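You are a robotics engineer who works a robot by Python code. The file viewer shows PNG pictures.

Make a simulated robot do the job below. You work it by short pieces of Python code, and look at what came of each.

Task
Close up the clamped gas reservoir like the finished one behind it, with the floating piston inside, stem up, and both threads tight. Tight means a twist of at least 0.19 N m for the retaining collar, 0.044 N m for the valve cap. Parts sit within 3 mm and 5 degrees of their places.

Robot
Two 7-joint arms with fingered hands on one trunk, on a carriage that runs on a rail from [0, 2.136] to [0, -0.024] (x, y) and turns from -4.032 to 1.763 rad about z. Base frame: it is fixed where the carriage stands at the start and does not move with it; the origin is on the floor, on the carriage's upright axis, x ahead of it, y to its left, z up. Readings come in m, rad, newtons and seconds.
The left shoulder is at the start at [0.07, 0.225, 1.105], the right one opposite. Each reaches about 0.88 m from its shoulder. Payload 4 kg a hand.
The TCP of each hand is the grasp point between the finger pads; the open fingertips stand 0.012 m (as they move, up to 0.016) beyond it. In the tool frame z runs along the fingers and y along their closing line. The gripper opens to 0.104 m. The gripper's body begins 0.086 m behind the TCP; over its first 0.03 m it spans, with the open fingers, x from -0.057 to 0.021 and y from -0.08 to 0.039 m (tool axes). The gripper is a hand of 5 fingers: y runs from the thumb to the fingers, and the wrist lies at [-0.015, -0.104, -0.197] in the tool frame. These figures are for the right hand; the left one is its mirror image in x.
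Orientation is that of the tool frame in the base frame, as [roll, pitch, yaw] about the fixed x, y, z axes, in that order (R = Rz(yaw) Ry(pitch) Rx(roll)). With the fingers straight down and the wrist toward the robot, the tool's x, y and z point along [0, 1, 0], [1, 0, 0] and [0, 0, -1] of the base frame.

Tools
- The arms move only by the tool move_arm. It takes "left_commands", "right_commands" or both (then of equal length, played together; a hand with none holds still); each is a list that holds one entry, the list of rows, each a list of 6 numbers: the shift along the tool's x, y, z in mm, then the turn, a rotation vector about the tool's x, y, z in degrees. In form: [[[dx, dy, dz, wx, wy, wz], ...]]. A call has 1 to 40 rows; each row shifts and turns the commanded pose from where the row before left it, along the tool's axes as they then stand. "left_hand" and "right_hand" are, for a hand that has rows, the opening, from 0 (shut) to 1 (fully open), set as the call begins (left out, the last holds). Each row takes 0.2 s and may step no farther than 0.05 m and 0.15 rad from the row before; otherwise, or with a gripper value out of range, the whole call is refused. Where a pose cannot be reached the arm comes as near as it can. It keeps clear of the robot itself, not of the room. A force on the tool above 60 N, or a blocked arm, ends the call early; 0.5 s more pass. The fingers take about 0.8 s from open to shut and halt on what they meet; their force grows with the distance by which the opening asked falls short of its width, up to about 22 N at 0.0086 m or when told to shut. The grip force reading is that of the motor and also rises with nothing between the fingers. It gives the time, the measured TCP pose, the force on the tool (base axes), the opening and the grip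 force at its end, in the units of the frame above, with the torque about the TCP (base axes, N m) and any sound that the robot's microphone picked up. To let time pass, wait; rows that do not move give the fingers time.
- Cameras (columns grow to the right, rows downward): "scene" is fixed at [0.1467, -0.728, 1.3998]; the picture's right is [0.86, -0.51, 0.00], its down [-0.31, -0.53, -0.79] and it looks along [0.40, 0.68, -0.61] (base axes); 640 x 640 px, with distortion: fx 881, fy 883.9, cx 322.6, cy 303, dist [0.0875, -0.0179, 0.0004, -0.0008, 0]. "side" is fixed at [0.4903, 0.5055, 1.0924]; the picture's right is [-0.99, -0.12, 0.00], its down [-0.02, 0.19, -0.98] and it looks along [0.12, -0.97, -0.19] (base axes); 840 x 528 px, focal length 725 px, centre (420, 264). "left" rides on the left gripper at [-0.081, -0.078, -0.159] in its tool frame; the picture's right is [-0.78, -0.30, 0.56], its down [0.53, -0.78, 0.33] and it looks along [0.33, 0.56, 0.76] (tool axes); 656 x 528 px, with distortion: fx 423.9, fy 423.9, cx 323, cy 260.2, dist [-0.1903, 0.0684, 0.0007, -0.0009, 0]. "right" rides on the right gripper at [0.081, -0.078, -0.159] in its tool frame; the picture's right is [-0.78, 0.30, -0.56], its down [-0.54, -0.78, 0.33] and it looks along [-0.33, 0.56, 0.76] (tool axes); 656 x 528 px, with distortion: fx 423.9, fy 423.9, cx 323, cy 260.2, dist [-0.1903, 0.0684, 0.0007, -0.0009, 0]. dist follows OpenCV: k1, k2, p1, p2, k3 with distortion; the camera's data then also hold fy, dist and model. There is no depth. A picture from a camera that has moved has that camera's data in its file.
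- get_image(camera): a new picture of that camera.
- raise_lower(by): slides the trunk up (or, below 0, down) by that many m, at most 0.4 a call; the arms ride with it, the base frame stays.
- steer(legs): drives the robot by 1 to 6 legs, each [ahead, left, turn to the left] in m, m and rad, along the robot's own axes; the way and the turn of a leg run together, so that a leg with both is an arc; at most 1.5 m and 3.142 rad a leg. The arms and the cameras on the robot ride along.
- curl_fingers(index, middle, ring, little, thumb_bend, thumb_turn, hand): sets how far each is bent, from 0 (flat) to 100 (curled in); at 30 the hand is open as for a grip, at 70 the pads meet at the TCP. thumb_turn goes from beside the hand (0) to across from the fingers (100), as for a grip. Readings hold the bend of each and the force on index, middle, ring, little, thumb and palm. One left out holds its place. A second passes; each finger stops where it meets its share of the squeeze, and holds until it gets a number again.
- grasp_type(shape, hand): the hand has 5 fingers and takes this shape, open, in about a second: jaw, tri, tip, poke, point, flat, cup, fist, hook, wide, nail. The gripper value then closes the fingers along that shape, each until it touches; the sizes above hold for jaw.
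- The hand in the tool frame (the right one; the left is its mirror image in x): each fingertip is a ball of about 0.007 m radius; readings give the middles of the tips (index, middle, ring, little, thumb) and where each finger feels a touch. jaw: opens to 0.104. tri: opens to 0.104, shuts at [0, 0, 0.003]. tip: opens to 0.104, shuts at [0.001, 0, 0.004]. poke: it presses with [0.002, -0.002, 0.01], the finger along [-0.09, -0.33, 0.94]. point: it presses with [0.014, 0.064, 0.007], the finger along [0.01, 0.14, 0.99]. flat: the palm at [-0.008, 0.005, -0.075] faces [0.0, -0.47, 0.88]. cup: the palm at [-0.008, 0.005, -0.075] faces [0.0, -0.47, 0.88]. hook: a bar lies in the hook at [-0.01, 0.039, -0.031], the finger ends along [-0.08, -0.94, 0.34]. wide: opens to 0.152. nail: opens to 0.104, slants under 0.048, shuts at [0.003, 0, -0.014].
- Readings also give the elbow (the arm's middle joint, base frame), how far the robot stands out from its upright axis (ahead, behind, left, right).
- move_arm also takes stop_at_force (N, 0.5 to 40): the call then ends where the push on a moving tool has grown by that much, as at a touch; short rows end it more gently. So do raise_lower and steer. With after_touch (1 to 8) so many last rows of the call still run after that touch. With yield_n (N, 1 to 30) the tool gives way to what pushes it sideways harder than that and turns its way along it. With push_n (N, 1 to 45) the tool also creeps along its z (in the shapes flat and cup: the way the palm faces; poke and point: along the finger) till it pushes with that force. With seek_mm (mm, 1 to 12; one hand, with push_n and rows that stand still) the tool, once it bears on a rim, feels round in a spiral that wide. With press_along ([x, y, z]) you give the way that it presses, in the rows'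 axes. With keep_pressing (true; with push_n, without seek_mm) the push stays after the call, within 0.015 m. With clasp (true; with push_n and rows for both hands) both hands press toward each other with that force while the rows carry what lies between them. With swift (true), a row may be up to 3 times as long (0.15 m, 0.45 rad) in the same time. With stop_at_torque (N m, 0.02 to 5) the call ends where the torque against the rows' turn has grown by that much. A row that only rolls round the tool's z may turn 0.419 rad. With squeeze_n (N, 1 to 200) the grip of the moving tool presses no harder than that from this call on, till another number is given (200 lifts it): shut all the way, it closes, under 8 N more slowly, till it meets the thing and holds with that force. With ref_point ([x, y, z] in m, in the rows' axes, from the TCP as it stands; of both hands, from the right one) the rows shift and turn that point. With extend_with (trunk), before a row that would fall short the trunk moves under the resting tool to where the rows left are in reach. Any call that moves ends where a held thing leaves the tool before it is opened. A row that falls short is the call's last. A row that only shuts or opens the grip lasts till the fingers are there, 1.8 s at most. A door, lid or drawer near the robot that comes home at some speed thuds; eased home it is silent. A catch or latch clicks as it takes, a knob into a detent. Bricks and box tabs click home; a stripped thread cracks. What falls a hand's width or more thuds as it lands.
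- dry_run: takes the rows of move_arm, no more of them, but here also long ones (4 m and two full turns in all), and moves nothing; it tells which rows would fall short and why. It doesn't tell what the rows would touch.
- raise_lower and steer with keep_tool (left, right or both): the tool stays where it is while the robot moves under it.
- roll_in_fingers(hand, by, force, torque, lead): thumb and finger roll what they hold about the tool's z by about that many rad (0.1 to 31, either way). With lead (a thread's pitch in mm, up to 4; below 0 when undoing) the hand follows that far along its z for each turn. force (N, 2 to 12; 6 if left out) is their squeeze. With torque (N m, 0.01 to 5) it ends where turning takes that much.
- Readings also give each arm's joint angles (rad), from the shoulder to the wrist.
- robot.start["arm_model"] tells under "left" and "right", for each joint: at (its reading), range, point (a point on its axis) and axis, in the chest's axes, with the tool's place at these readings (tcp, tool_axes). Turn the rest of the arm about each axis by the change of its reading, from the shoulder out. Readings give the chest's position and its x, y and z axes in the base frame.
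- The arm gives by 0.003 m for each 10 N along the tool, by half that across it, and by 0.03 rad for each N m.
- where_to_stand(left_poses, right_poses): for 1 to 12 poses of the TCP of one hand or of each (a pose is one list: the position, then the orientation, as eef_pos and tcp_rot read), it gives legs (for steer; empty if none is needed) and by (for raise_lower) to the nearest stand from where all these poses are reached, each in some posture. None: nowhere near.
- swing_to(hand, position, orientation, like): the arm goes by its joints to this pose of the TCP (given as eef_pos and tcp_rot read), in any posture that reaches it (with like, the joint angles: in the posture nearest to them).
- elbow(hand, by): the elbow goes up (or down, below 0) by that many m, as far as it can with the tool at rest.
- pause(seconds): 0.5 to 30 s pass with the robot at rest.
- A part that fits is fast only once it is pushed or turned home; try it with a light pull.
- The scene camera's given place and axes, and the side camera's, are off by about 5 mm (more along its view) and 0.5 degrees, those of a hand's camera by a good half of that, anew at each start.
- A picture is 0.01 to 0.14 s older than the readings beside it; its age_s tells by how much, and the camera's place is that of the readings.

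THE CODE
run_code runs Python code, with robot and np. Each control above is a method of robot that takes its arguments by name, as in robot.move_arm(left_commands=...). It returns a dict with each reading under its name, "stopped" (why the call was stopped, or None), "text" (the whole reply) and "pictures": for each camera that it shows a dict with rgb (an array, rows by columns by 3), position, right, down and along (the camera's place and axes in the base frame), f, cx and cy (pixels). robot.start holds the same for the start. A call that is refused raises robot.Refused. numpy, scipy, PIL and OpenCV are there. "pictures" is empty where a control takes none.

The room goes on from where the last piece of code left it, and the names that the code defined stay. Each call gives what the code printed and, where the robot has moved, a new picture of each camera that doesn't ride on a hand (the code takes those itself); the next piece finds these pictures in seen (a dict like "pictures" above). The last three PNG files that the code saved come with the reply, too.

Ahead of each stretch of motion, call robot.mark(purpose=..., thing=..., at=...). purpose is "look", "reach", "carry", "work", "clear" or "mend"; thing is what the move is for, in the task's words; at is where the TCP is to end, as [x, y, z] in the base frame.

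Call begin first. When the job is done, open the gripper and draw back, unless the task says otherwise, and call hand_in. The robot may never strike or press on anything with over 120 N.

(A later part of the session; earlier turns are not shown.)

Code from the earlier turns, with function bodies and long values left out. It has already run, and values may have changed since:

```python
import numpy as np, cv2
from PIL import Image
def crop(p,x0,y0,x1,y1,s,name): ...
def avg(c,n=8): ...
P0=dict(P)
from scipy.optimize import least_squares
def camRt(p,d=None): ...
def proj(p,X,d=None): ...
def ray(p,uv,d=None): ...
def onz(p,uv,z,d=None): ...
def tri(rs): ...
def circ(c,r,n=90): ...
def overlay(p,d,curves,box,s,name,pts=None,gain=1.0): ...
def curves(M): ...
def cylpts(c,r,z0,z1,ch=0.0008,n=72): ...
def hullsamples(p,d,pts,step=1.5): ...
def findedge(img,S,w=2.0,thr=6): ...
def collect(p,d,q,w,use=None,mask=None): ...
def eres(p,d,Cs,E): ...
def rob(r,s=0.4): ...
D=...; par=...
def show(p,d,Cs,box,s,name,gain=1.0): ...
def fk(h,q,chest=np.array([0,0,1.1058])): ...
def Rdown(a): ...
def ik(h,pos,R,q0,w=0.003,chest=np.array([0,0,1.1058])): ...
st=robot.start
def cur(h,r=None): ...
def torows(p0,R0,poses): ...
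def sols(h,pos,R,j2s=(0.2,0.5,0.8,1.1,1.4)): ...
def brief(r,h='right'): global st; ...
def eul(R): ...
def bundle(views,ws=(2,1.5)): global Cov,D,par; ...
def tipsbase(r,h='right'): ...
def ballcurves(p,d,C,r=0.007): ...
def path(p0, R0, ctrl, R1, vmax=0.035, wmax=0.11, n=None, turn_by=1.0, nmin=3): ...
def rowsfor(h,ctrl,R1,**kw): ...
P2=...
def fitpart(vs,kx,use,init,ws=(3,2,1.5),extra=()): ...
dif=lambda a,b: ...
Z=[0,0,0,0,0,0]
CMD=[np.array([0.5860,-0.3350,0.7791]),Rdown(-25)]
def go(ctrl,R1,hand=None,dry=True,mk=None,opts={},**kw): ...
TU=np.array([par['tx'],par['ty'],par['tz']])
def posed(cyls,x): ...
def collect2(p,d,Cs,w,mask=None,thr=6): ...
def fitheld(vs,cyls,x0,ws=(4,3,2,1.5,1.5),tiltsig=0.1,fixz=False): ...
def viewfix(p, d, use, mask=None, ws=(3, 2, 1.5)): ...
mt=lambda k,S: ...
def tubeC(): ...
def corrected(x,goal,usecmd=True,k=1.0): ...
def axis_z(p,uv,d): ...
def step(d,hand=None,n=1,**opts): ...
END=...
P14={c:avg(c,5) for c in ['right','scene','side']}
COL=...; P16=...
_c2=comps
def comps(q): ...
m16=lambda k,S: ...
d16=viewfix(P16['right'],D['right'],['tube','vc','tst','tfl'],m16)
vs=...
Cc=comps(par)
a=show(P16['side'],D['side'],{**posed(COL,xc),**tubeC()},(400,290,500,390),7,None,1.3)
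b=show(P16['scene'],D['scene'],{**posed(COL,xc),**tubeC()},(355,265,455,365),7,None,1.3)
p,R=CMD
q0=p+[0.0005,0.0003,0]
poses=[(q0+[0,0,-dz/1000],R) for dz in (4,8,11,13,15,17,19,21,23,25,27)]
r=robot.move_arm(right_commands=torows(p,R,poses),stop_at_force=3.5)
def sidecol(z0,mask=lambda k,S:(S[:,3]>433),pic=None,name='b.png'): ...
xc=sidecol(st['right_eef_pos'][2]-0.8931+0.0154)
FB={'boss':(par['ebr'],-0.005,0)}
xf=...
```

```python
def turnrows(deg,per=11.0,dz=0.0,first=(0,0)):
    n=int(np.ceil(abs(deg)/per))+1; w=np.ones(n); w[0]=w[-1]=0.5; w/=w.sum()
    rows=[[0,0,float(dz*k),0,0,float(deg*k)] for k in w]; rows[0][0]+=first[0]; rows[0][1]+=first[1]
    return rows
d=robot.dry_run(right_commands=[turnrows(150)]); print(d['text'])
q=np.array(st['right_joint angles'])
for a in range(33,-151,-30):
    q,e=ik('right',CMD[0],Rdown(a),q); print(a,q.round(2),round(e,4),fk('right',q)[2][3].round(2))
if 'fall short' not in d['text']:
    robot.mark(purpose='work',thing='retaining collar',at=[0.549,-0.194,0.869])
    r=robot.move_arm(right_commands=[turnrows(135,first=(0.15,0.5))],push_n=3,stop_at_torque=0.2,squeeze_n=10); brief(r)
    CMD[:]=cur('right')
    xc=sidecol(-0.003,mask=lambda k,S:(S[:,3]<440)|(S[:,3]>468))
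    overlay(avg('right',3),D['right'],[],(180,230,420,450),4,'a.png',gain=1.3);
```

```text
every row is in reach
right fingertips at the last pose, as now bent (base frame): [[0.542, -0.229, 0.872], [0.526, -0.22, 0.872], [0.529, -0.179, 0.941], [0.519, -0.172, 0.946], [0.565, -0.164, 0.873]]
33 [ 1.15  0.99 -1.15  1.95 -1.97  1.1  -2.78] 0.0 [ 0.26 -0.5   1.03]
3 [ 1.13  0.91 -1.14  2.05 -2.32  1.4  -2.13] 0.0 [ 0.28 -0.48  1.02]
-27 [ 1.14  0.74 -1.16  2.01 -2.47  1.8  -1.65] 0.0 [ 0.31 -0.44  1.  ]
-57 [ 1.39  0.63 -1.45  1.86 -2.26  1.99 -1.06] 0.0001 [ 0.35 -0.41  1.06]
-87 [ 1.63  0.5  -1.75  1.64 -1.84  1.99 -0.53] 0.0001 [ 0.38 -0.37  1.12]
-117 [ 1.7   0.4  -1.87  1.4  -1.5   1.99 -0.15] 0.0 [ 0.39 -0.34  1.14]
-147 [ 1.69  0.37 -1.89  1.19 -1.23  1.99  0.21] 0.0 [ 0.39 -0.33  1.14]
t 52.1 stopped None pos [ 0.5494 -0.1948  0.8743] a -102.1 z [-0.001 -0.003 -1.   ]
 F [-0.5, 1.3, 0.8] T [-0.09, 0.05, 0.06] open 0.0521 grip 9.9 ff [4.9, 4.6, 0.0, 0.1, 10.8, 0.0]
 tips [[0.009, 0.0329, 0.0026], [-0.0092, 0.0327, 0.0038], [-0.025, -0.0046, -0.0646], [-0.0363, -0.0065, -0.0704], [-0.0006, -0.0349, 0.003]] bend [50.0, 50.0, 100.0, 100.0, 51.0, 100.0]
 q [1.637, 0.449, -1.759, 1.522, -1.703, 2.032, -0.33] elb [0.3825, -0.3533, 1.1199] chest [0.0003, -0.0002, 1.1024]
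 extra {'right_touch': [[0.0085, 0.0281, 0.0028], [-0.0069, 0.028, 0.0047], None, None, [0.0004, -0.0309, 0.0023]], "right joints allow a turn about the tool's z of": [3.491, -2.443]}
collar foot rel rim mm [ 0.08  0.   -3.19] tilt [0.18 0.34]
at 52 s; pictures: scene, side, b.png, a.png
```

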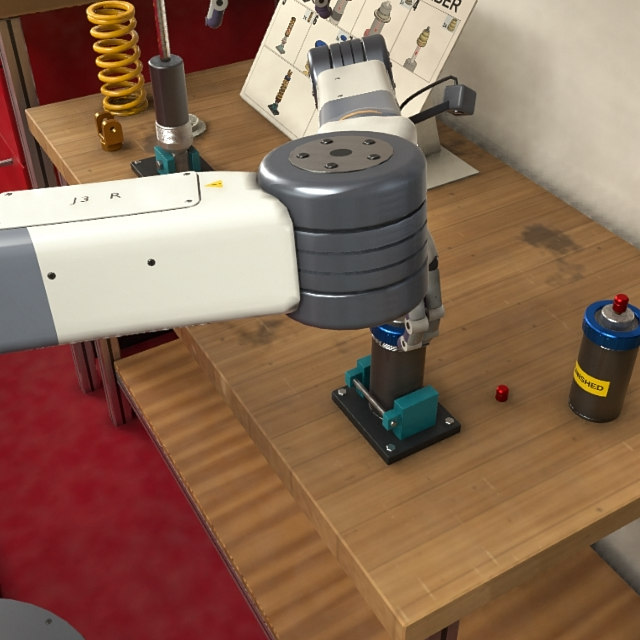

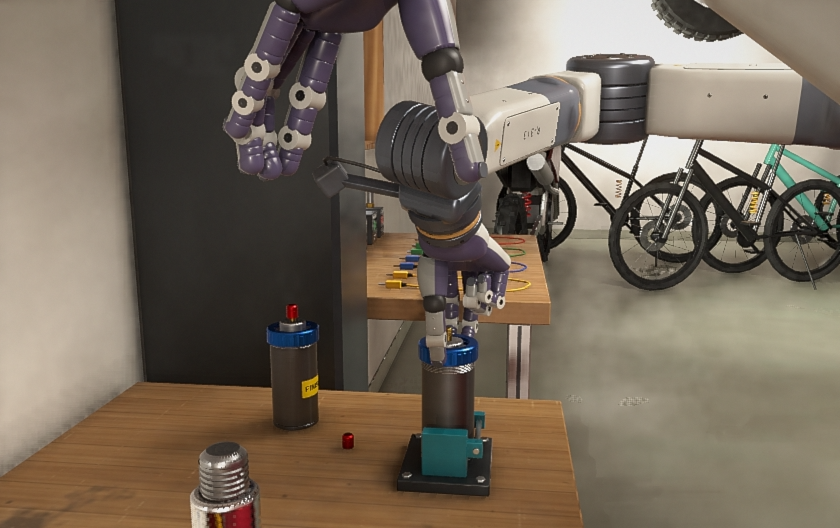

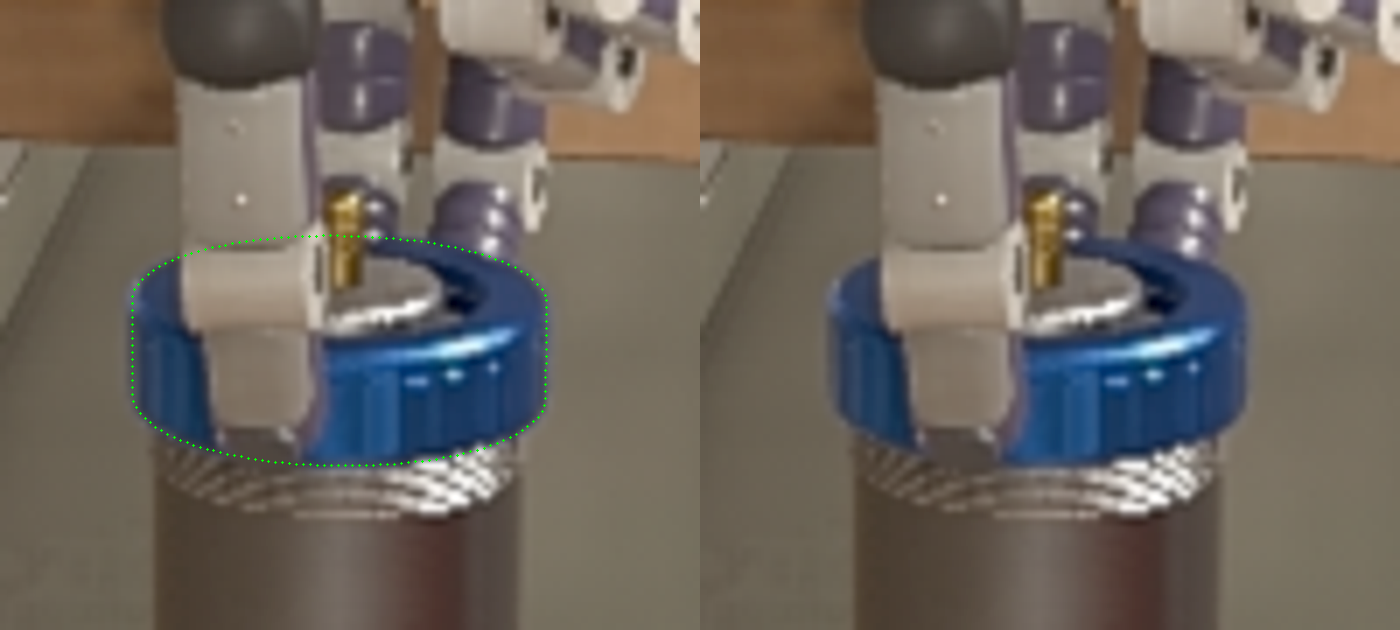

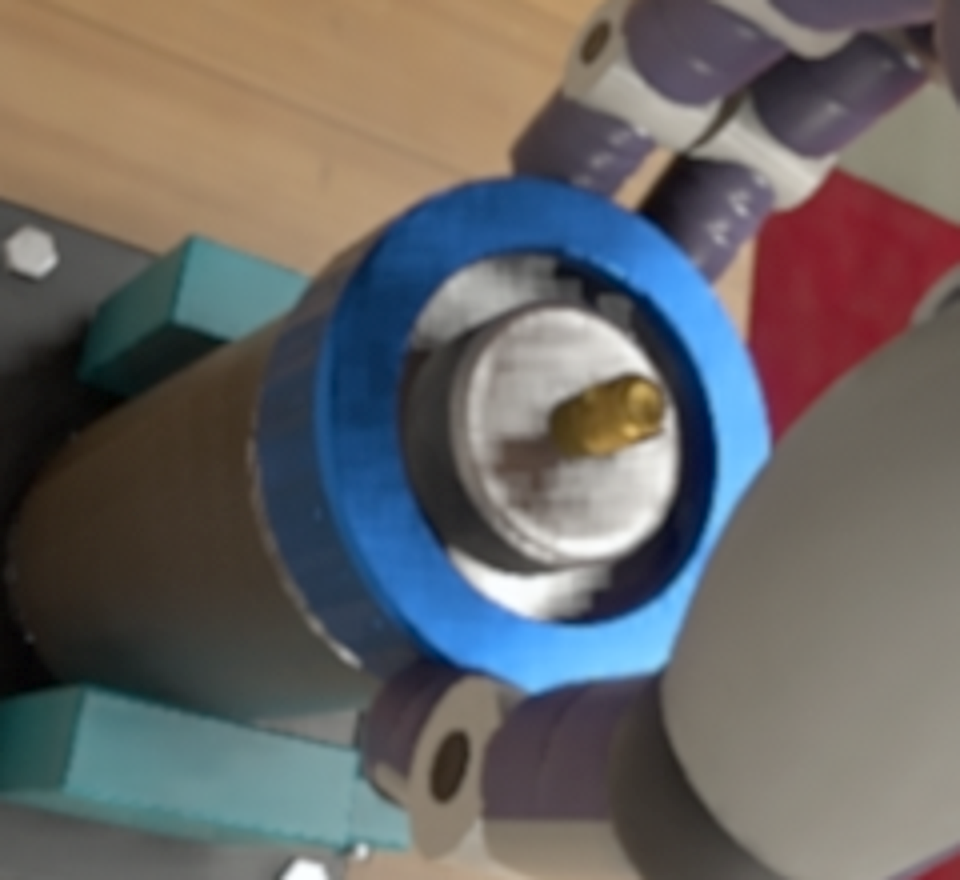

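```python
TOT=135.0
def ang(): 
    R=cur('right')[1]; a=np.degrees(np.arctan2(R[1,1],R[0,1])); return a-360 if a>90 else a
def short(r):
    global st; st=r
    print('t',r['clock'],'stop',r['stopped'],'pos',np.array(r['right_eef_pos']),'a',round(ang(),1),'F',r['right_ft_force'],'T',r['right_wrist_torque'],'open',r['right_opening'],'ff',r['right_finger forces'],'q',r['right_joint angles'],r.get('heard',''))
def fwdrows(deg,per=14.0,lead=1.5,first=(0,0)):
    n=int(np.ceil((deg-16)/per)); dz=lead*deg/360
    return [[first[0],first[1],dz/2,0,0,8.0]]+[[0,0,0,0,0,(deg-16)/n]]*n+[[0,0,dz/2,0,0,8.0]]
def backrows(deg,per=20.0):
    n=int(np.ceil((deg-14)/per))
    return [[0,0,0,0,0,-4.0]]+[[0,0,0,0,0,-(deg-14)/n]]*n+[[0,0,0,0,0,-10.0]]
def stroke(deg,close=True,tq=0.2,sq=10,**kw):
    global TOT
    a0=ang()
    r=robot.move_arm(right_commands=[([Z] if close else [])+fwdrows(deg,**kw)],right_hand=0.0,squeeze_n=sq,stop_at_torque=tq); short(r)
    TOT+=a0-ang(); return r
def back(to=35,hand=0.78):
    r=robot.move_arm(right_commands=[backrows(to-ang())],right_hand=hand); short(r); return r
robot.mark(purpose='work',thing='retaining collar',at=[0.549,-0.194,0.869])
r=stroke(43,close=False)
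if not r['stopped']:
    r=back()
    xc=sidecol(-0.0033,mask=lambda k,S:(S[:,3]>433)); print(TOT)
    Pq=avg('right',3); overlay(Pq,D['right'],[],(180,200,420,480),4,'a.png',gain=1.3);
```

```text
t 53.2 stop None pos [ 0.5491 -0.1935  0.874 ] a -144.8 F [0.6, -0.9, 0.3] T [-0.04, 0.05, 0.02] open 0.0518 ff [5.3, 5.0, 0.0, 0.0, 10.2, 0.1] q [1.787, 0.332, -2.079, 1.208, -1.114, 1.887, 0.147] 
t 55.8 stop None pos [ 0.5486 -0.1946  0.8729] a 34.8 F [1.1, -0.5, 0.2] T [0.01, 0.01, -0.01] open 0.08 ff [0.1, 0.0, 0.0, 0.1, 0.0, 0.0] q [1.977, 0.951, -2.185, 1.946, -1.754, 0.625, -2.655] 
collar foot rel rim mm [-0.06 -0.   -3.35] tilt [-0.05  0.59]
177.7428000651759
at 56 s; pictures: scene, side, b.png, a.png
```

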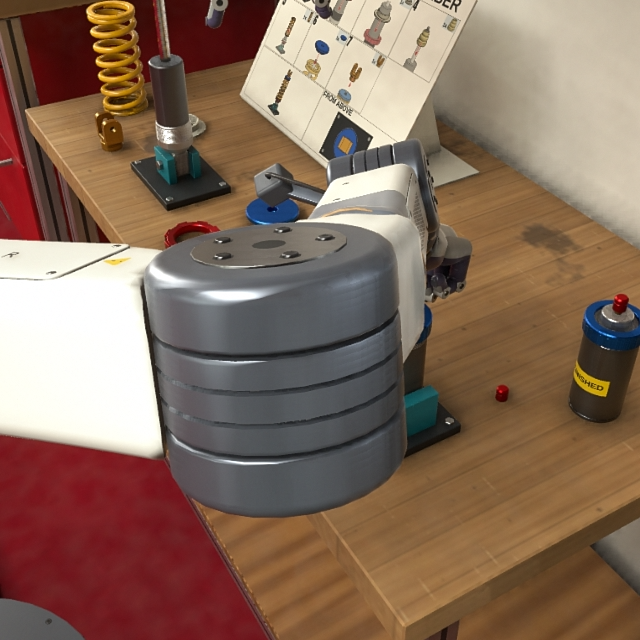

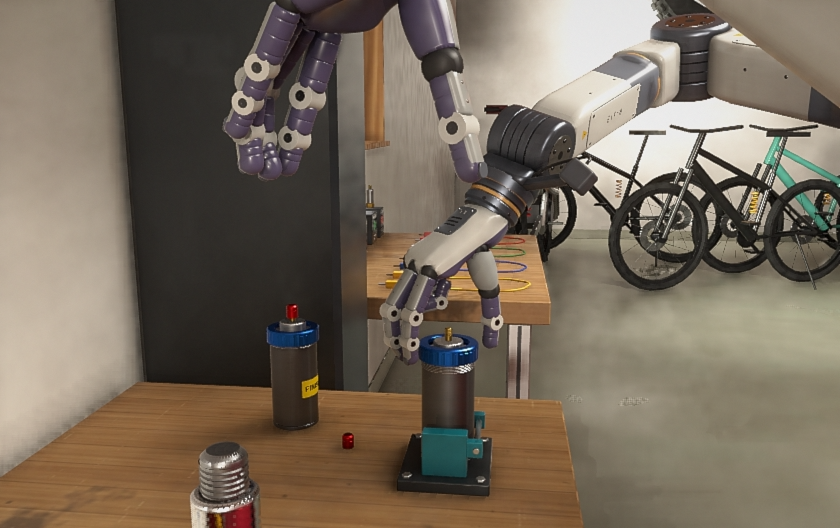

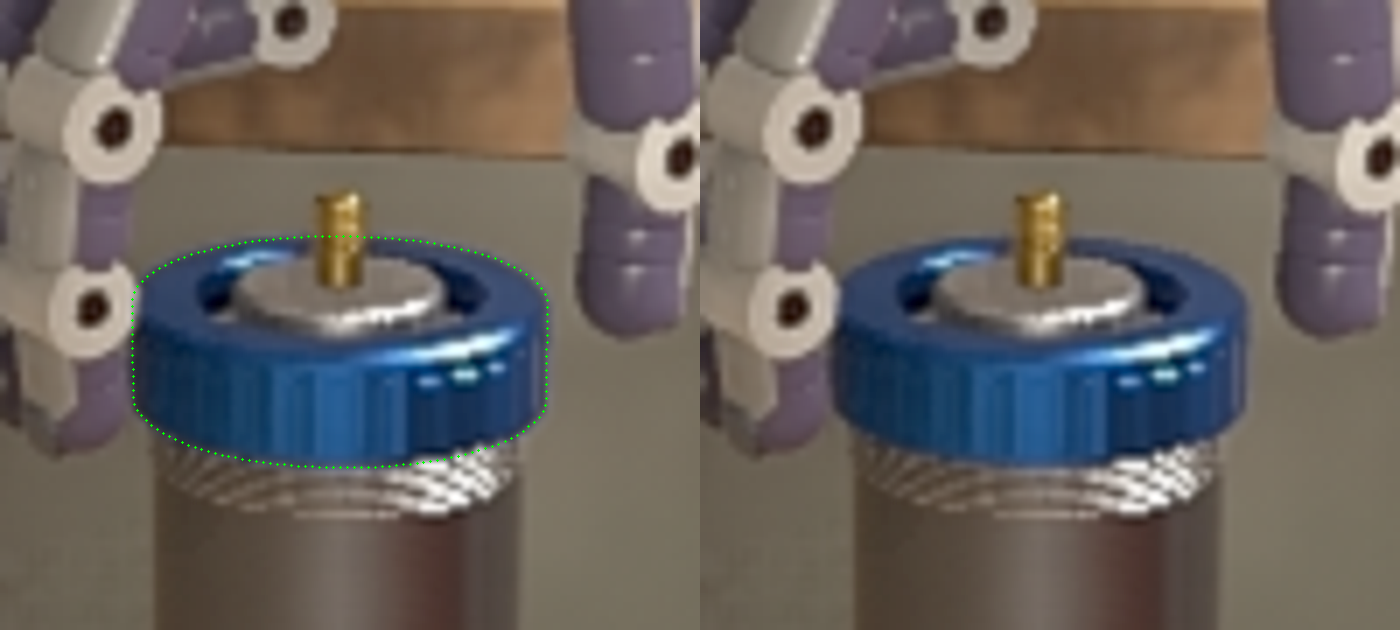

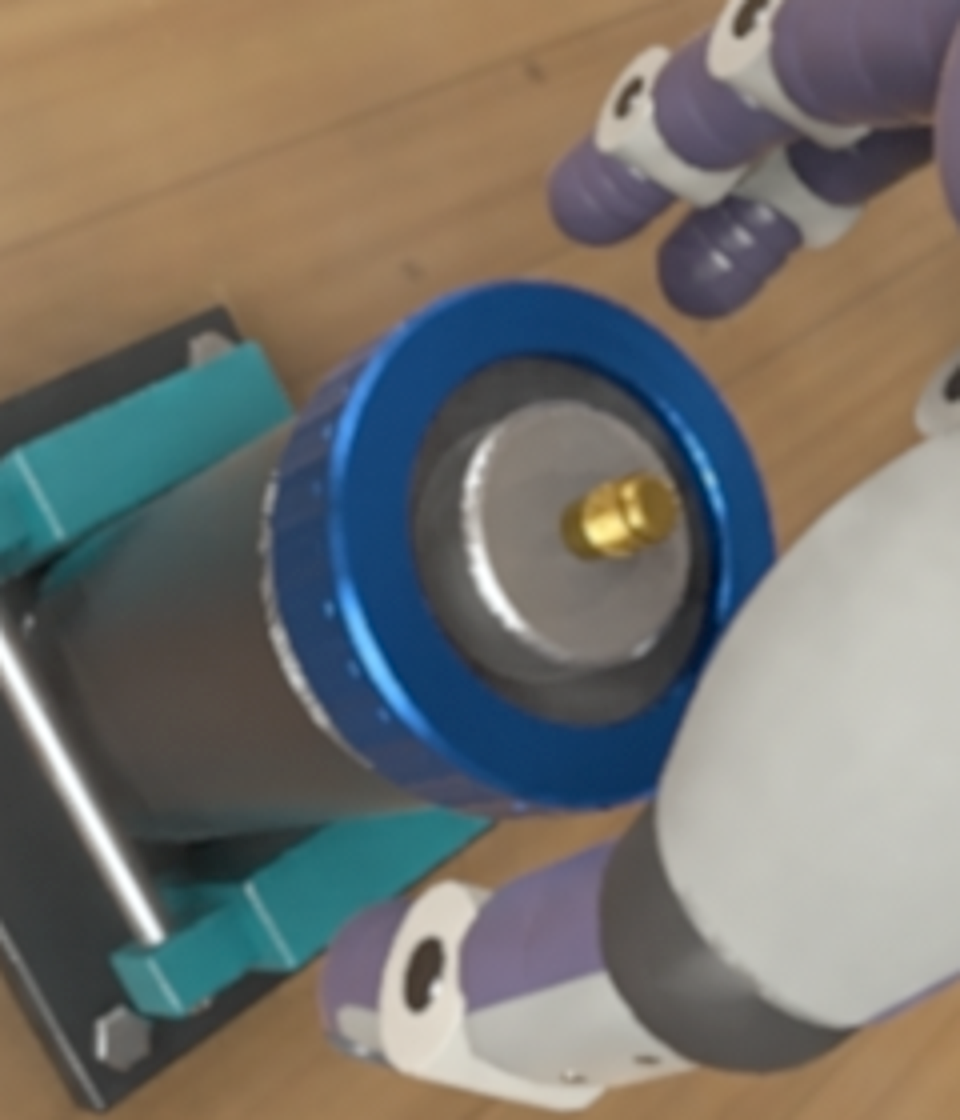

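```python
zc=xc[2]-TU[2]
for i in range(3):
    r=stroke(180)
    if r['stopped'] or np.linalg.norm(r['right_ft_force'])>12: break
    r=back(); print('elbow',r['right_elbow'])
    xc=sidecol(zc-0.00075,mask=lambda k,S:(S[:,3]>433)); zc=xc[2]-TU[2]; print(TOT)
    if r['stopped'] or abs(r['right_joint angles'][5])<0.35: break
```

```text
t 60.5 stop None pos [ 0.5489 -0.1941  0.8733] a -145.2 F [1.8, 0.9, -0.2] T [0.03, 0.0, 0.04] open 0.0529 ff [4.4, 3.6, 0.0, 0.0, 10.1, 0.1] q [1.784, 0.333, -2.073, 1.203, -1.115, 1.894, 0.154] 
t 63.2 stop None pos [ 0.5494 -0.1954  0.8721] a 35.5 F [-0.1, -0.3, 0.3] T [0.0, 0.01, 0.0] open 0.0813 ff [0.0, 0.0, 0.0, 0.0, 0.0, 0.1] q [1.963, 0.958, -2.166, 1.943, -1.738, 0.632, -2.688] 
elbow [0.2666, -0.4956, 1.1711]
collar foot rel rim mm [ 0.88 -0.   -5.04] tilt [ 2.66 -0.24]
357.76617325182826
t 68.2 stop None pos [ 0.5483 -0.1934  0.8707] a -145.0 F [-0.6, 2.3, -0.4] T [0.01, 0.07, 0.06] open 0.0525 ff [3.9, 4.8, 0.1, 0.0, 9.6, 0.0] q [1.787, 0.332, -2.087, 1.204, -1.108, 1.881, 0.148] 
t 70.8 stop None pos [ 0.5481 -0.1933  0.8709] a 35.3 F [0.0, 0.1, 0.1] T [0.01, 0.03, -0.02] open 0.0835 ff [0.0, 0.0, 0.1, 0.0, 0.0, 0.1] q [1.951, 0.955, -2.169, 1.943, -1.763, 0.621, -2.663] 
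elbow [0.2666, -0.4902, 1.1722]
collar foot rel rim mm [ 0.01 -0.   -5.47] tilt [1.67 1.48]
538.3051744975506
t 76.1 stop None pos [ 0.5497 -0.1946  0.8709] a -145.0 F [3.2, 2.2, 1.4] T [-0.01, 0.01, 0.03] open 0.0528 ff [3.6, 4.1, 0.1, 0.0, 10.5, 0.1] q [1.784, 0.33, -2.086, 1.204, -1.114, 1.883, 0.15] 
t 79.0 stop None pos [ 0.5479 -0.1951  0.8695] a 35.0 F [0.6, -0.6, 0.1] T [-0.01, -0.01, 0.04] open 0.0806 ff [0.0, 0.0, 0.1, 0.0, 0.0, 0.0] q [1.955, 0.955, -2.176, 1.944, -1.766, 0.621, -2.655] 
elbow [0.2705, -0.492, 1.174]
collar foot rel rim mm [-0.06 -0.   -5.82] tilt [1.64 0.83]
718.6146255048799
at 79 s; pictures: scene, side, b.png
```

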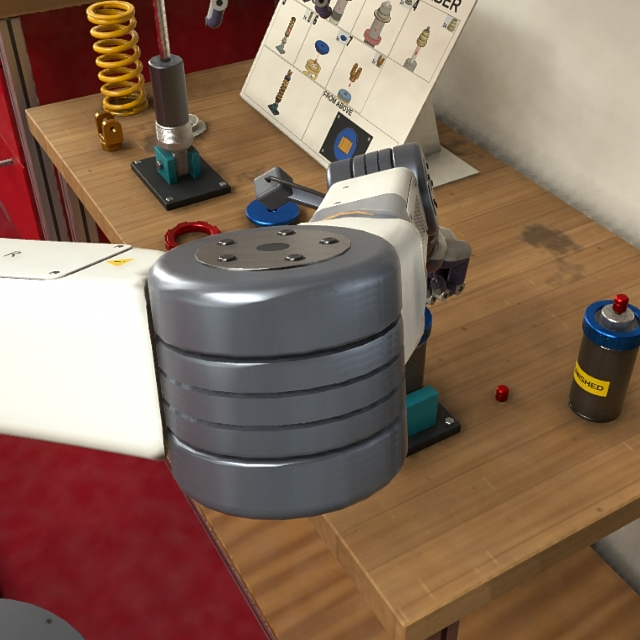

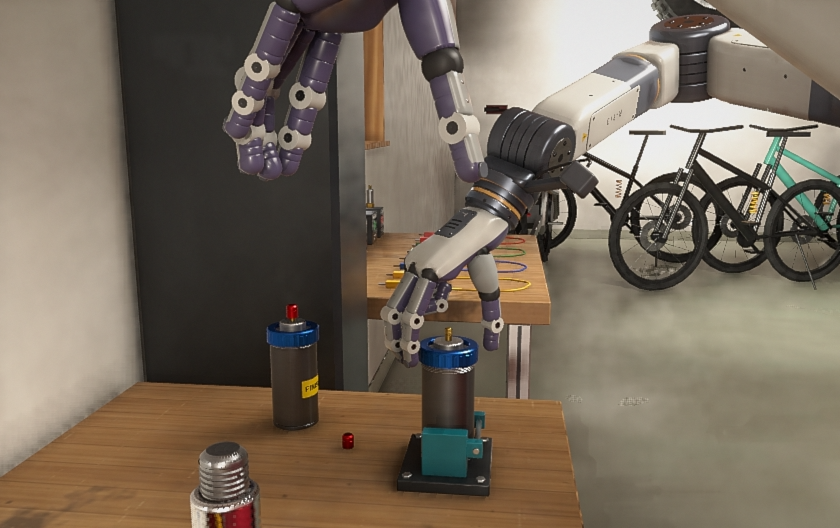

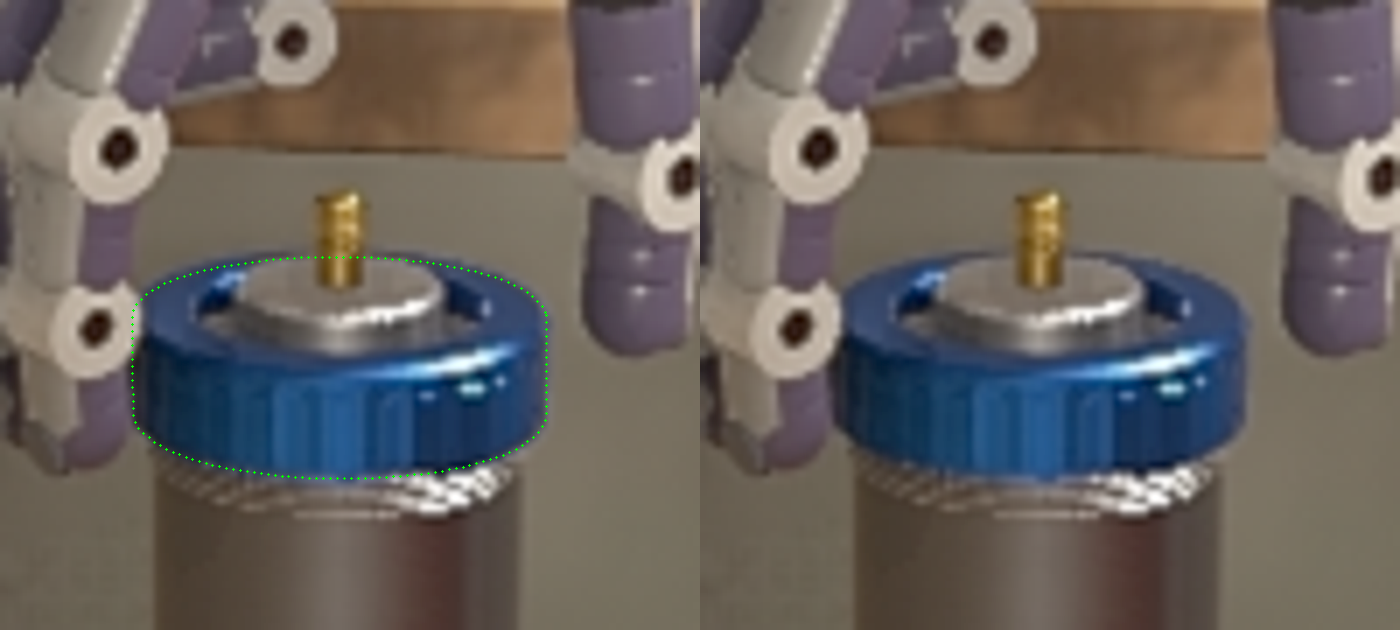

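```python
def colz(z0,pic=None,name='b.png'):
    pic=pic or avg('side',6); x=np.r_[TU+[0,0,z0],0,0]; mask=lambda k,S:(S[:,3]>430)&~((S[:,3]>436)&(S[:,3]<462)&(S[:,4]<350))
    for w in (2,1.5):
        E=collect2(pic,D['side'],posed(COL,x),w,mask)
        s=least_squares(lambda z:rob(eres(pic,D['side'],posed(COL,np.r_[x[:2],z,0,0]),E)),[x[2]],x_scale=.001); x[2]=s.x[0]
    a=show(pic,D['side'],posed(COL,x),(400,300,500,390),7,None,1.3); b=show(pic,D['side'],{},(400,300,500,390),7,None,1.3)
    Image.fromarray(np.hstack([a,b])).save(name); print('collar foot rel rim',round((x[2]-TU[2])*1000,2),'turned',round(TOT)); return x[2]-TU[2]
zc=colz(-0.0056)
for i in range(3):
    r=stroke(180)
    if r['stopped'] or np.linalg.norm(r['right_ft_force'])>12: break
    r=back(); zc=colz(zc-0.00075)
    if r['stopped']: break
```

```text
collar foot rel rim -5.28 turned 719
t 83.6 stop None pos [ 0.5495 -0.194   0.8689] a -145.3 F [2.4, 1.7, -0.7] T [0.0, 0.05, 0.01] open 0.0526 ff [4.3, 4.4, 0.0, 0.0, 10.7, 0.0] q [1.78, 0.333, -2.08, 1.204, -1.112, 1.88, 0.154] 
t 86.2 stop None pos [ 0.5494 -0.195   0.8692] a 35.3 F [-0.4, -0.3, 0.3] T [-0.01, 0.0, 0.03] open 0.0802 ff [0.1, 0.0, 0.0, 0.0, 0.1, 0.0] q [1.969, 0.949, -2.187, 1.943, -1.749, 0.621, -2.669] 
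collar foot rel rim -6.21 turned 899
t 90.8 stop None pos [ 0.5511 -0.1941  0.8686] a -144.9 F [1.9, 0.9, 0.3] T [-0.03, 0.04, 0.04] open 0.0526 ff [3.7, 4.6, 0.0, 0.1, 9.8, 0.0] q [1.784, 0.332, -2.082, 1.206, -1.114, 1.883, 0.148] 
t 93.6 stop None pos [ 0.5488 -0.1955  0.8692] a 35.4 F [1.3, -1.0, 0.0] T [0.03, 0.02, -0.02] open 0.0829 ff [0.1, 0.1, 0.0, 0.0, 0.1, 0.1] q [1.96, 0.949, -2.185, 1.939, -1.756, 0.613, -2.665] 
collar foot rel rim -6.67 turned 1079
t 98.1 stop None pos [ 0.5488 -0.1938  0.8677] a -145.1 F [1.6, 1.2, 0.9] T [0.0, 0.03, 0.04] open 0.0526 ff [4.8, 4.1, 0.0, 0.0, 9.9, 0.1] q [1.782, 0.328, -2.084, 1.203, -1.112, 1.885, 0.155] 
t 100.8 stop None pos [ 0.5499 -0.1952  0.8697] a 35.4 F [0.4, 1.0, 0.7] T [0.02, 0.03, -0.01] open 0.0808 ff [0.1, 0.0, 0.0, 0.0, 0.0, 0.0] q [1.96, 0.946, -2.192, 1.939, -1.766, 0.611, -2.658] 
collar foot rel rim -7.53 turned 1260
at 101 s; pictures: scene, side, b.png
```

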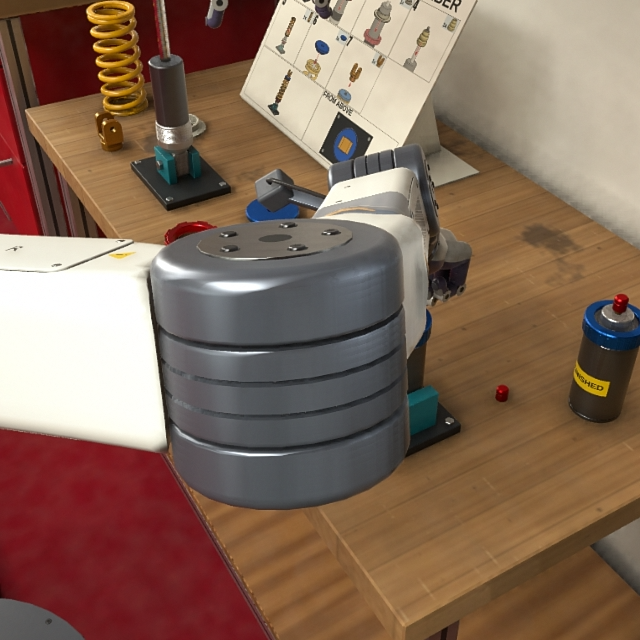

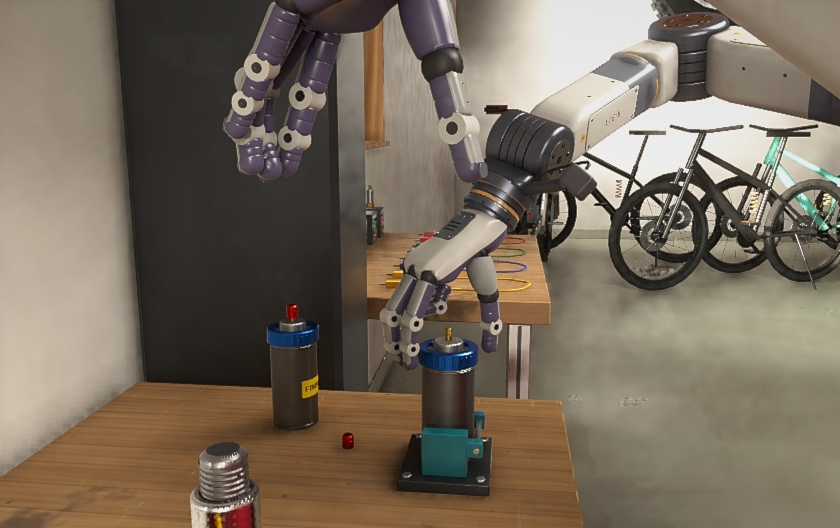

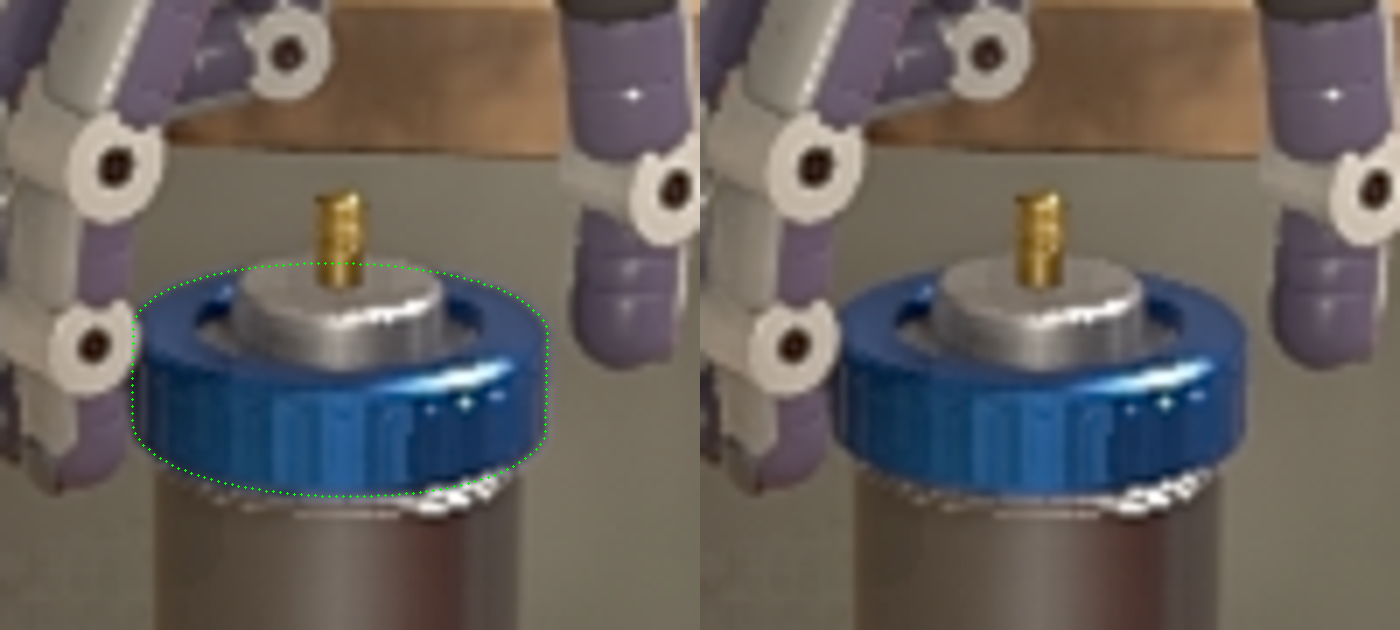

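```python
r=stroke(180,per=9,tq=0.15)
if not r['stopped']:
    r=back(); zc=colz(zc-0.00075)
    r=stroke(180,per=6,tq=0.15)
print(TOT); print(r['text'][-900:])
```

```text
t 106.4 stop None pos [ 0.5492 -0.1926  0.8672] a -144.7 F [-1.1, 2.8, -0.2] T [0.04, 0.0, 0.05] open 0.0525 ff [5.1, 4.5, 0.1, 0.1, 9.9, 0.0] q [1.777, 0.328, -2.08, 1.203, -1.119, 1.883, 0.15] 
t 109.1 stop None pos [ 0.549  -0.1941  0.8665] a 35.1 F [0.6, 0.0, 0.2] T [0.02, 0.03, 0.0] open 0.0837 ff [0.0, 0.1, 0.0, 0.0, 0.1, 0.1] q [1.962, 0.946, -2.194, 1.943, -1.772, 0.609, -2.648] 
collar foot rel rim -8.08 turned 1440
t 113.0 stop stopped in row 10 (right hand): the torque grew by the amount asked; the commanded pose is now the measured one pos [ 0.5491 -0.1937  0.866 ] a -11.8 F [-0.3, -2.3, -0.8] T [-0.02, -0.01, 0.12] open 0.053 ff [5.2, 4.1, 0.0, 0.0, 9.7, 0.0] q [1.892, 0.803, -2.094, 2.051, -2.199, 1.175, -1.492] 
1486.6672258524277
 tri
right_bend: [49.0, 49.0, 100.0, 100.0, 50.0, 100.0]
right_finger forces: [5.2, 4.1, 0.0, 0.0, 9.7, 0.0]
right_fingertips: [[0.0091, 0.035, 0.0037], [-0.008, 0.0345, 0.0038], [-0.0252, -0.0031, -0.0664], [-0.0361, -0.0051, -0.0718], [-0.0007, -0.0336, 0.0034]]
right_touch: [[0.0084, 0.0308, 0.0037], [-0.0067, 0.0291, 0.0036], -, -, [-0.0003, -0.029, 0.0028]]
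right_joint angles: [1.892, 0.803, -2.094, 2.051, -2.199, 1.175, -1.492]
right_elbow: [0.31, -0.4595, 1.1763]
right joints allow a turn about the tool's z of: [5.061, -0.873]
trunk travel left (down, up): [-0.6, 0.34]
robot x, y, heading: [0.0002, -0.0011, -0.0]
stands out: [0.649, 0.228, 2.356, 0.533]
chest position: [-0.0006, 0.0002, 1.1062]
chest axes: [[1.0, -0.0001, 0.0], [0.0001, 1.0, 0.0004], [0.0, -0.0004, 1.0]]
stopped in row 10 (right hand): the torque grew by the amount asked; the commanded pose is now the measured one
at 113 s; pictures: scene, side, b.png
```

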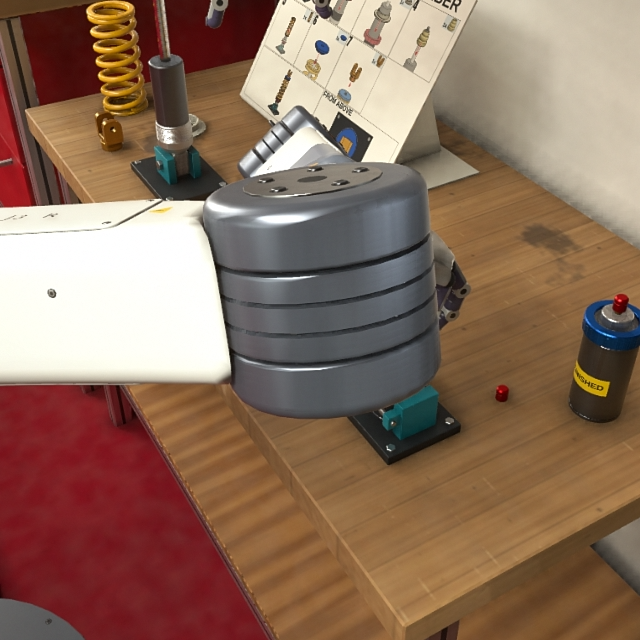

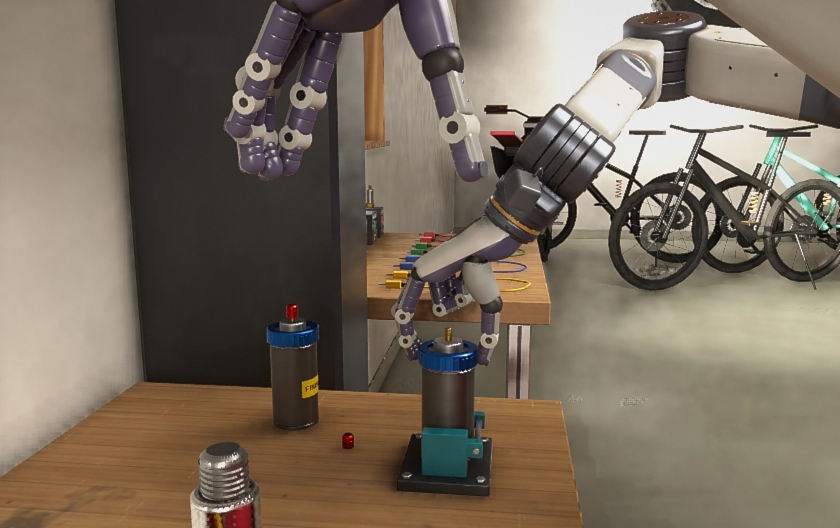

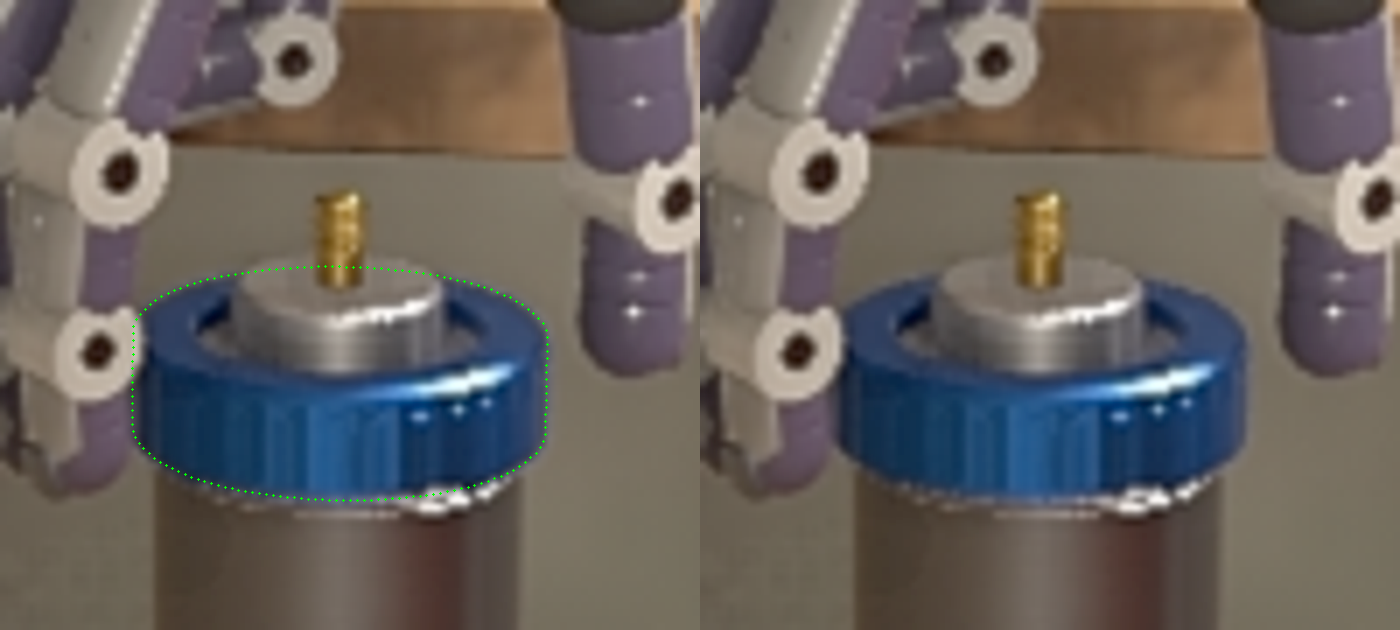

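```python
a0=ang()
r=robot.move_arm(right_commands=[[[0,0,0,0,0,1.5]]*20],right_hand=0.0,squeeze_n=15,stop_at_torque=0.17); short(r); TOT+=a0-ang(); print(a0-ang(), r['right_touch'])
zc=colz(-0.0085)
```

```text
t 116.2 stop stopped in row 6 (right hand): the torque grew by the amount asked; the commanded pose is now the measured one pos [ 0.5496 -0.1945  0.8662] a -18.8 F [0.0, -0.9, -0.2] T [0.02, 0.03, 0.3] open 0.0523 ff [7.6, 7.1, 0.0, 0.0, 14.1, 0.0] q [1.878, 0.768, -2.079, 2.04, -2.187, 1.262, -1.375] 
7.047839259612434 [[0.0087, 0.0299, 0.0037], [-0.0073, 0.029, 0.004], None, None, [0.001, -0.0293, 0.003]]
collar foot rel rim -8.61 turned 1494
at 116 s; pictures: scene, side, b.png
```

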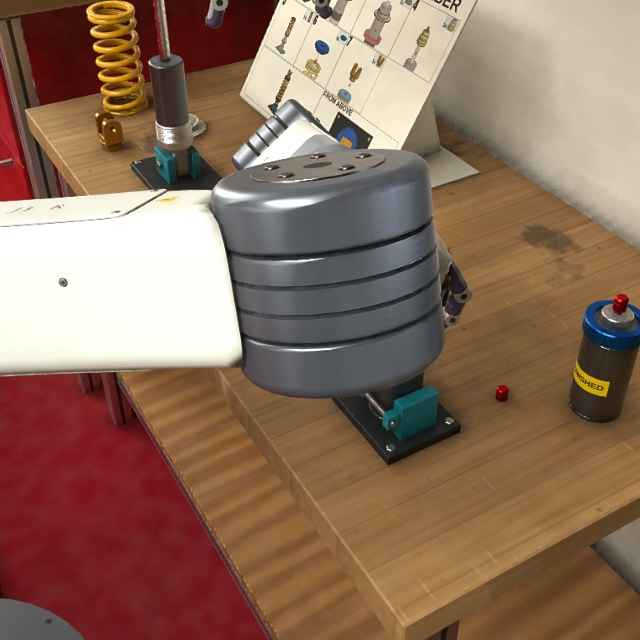

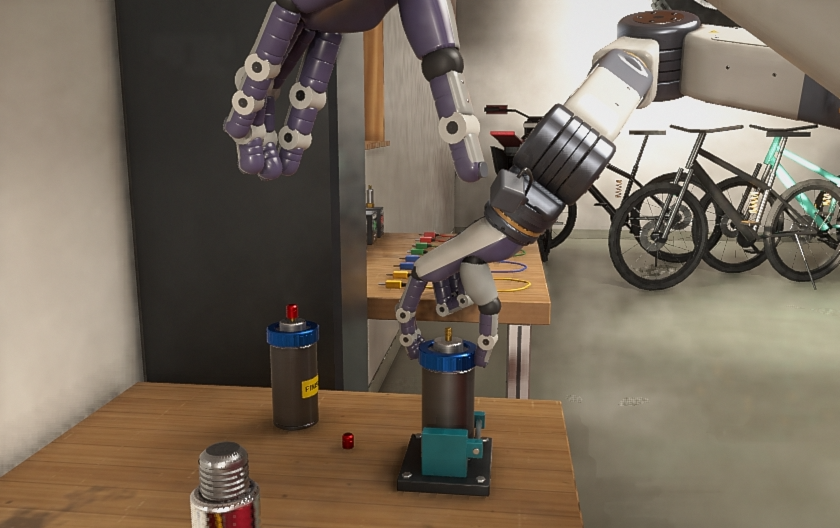

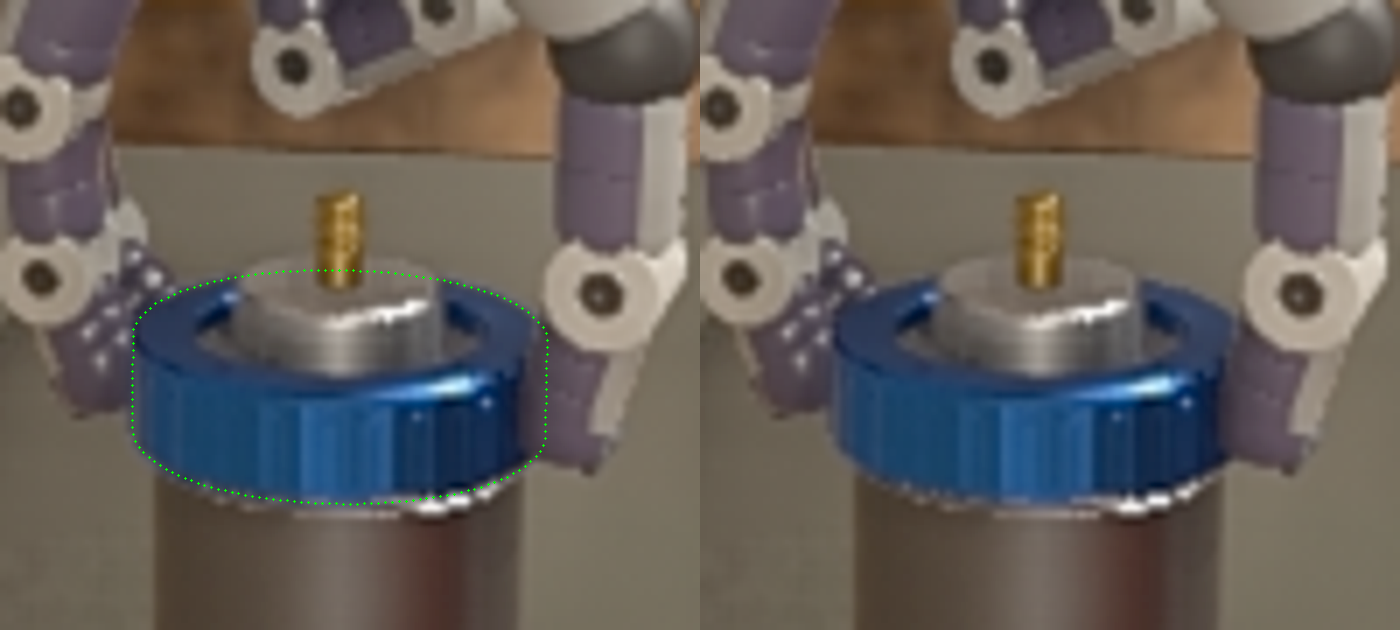

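```python
CMD[:]=cur('right')
robot.mark(purpose='clear',thing='retaining collar',at=[0.549,-0.194,0.92])
r=step(Z,hand=0.7)
VC=np.array([par['vx'],par['vy'],par['zt']])
Rg=Rdown(-58); p=CMD[0]
r=go([p+[0,0,0.068],p+[0.06,-0.02,0.068],VC+[-0.005,0.002,0.165]],Rg,mk=('reach','valve cap',VC+[0,0,0.013]),vmax=0.032)
r=robot.grasp_type(shape='tip',hand='right'); brief(r)
P17={c:avg(c,4) for c in ['right','scene','side']}
show(P17['right'],D['right'],{k:v for k,v in comps(par).items() if k in('vc','fco','fvc','ftu')},(0,0,656,528),2,'a.png');
```

```text
t 117.5 stopped None pos [ 0.5496 -0.1944  0.8662] a -19.2 z [ 0.008  0.003 -1.   ]
 F [-0.2, -0.2, -0.5] T [0.01, 0.01, 0.0] open 0.0743 grip 0.1 ff [0.0, 0.1, 0.0, 0.0, 0.0, 0.1]
 tips [[0.0094, 0.0444, 0.0035], [-0.0094, 0.0451, 0.0049], [-0.0246, -0.008, -0.057], [-0.036, -0.008, -0.0633], [-0.0001, -0.0455, 0.0026]] bend [42.0, 42.0, 96.0, 97.0, 41.0, 99.0]
 q [1.878, 0.764, -2.079, 2.04, -2.185, 1.269, -1.367] elb [0.319, -0.4469, 1.1754] chest [-0.0006, 0.0006, 1.1062]
 extra {'left_mean force': [-0.03, 0.38, -0.14], 'right_mean force': [-0.11, -0.18, 0.2], "right joints allow a turn about the tool's z of": [5.061, -1.047]}
t 119.8 stopped None pos [ 0.6552 -0.2286  0.9069] a -58.2 z [-0.003  0.006 -1.   ]
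 F [0.3, 0.8, 0.4] T [0.04, -0.02, 0.01] open 0.0743 grip 0.2 ff [0.1, 0.1, 0.0, 0.0, 0.0, 0.0]
 tips [[0.0094, 0.0444, 0.0035], [-0.0094, 0.0451, 0.0049], [-0.0247, -0.0075, -0.0552], [-0.0357, -0.0082, -0.0619], [-0.0001, -0.0455, 0.0026]] bend [42.0, 42.0, 95.0, 96.0, 41.0, 99.0]
 q [1.836, 0.499, -1.988, 1.438, -1.902, 1.545, -1.185] elb [0.368, -0.375, 1.1778] chest [-0.0005, 0.0006, 1.1062]
 extra {"right joints allow a turn about the tool's z of": [1.222, -1.396]}
t 120.7 stopped None pos [ 0.6556 -0.2286  0.9068] a -58.1 z [ 0.     0.007 -1.   ]
 F [0.8, 0.5, 0.8] T [0.02, 0.0, -0.01] open 0.097 grip 0.1 ff [0.0, 0.0, 0.0, 0.0, 0.0, 0.0]
 tips [[-0.0001, 0.0577, 0.0023], [-0.0089, -0.0035, -0.0449], [-0.0247, -0.0075, -0.0552], [-0.0357, -0.0082, -0.0619], [-0.0002, -0.0586, 0.0017]] bend [30.0, 91.0, 95.0, 96.0, 35.0, 98.0]
 q [1.836, 0.501, -1.988, 1.438, -1.904, 1.543, -1.185] elb [0.368, -0.375, 1.1778] chest [-0.0005, 0.0006, 1.1062]
at 121 s; pictures: scene, side, a.png
```

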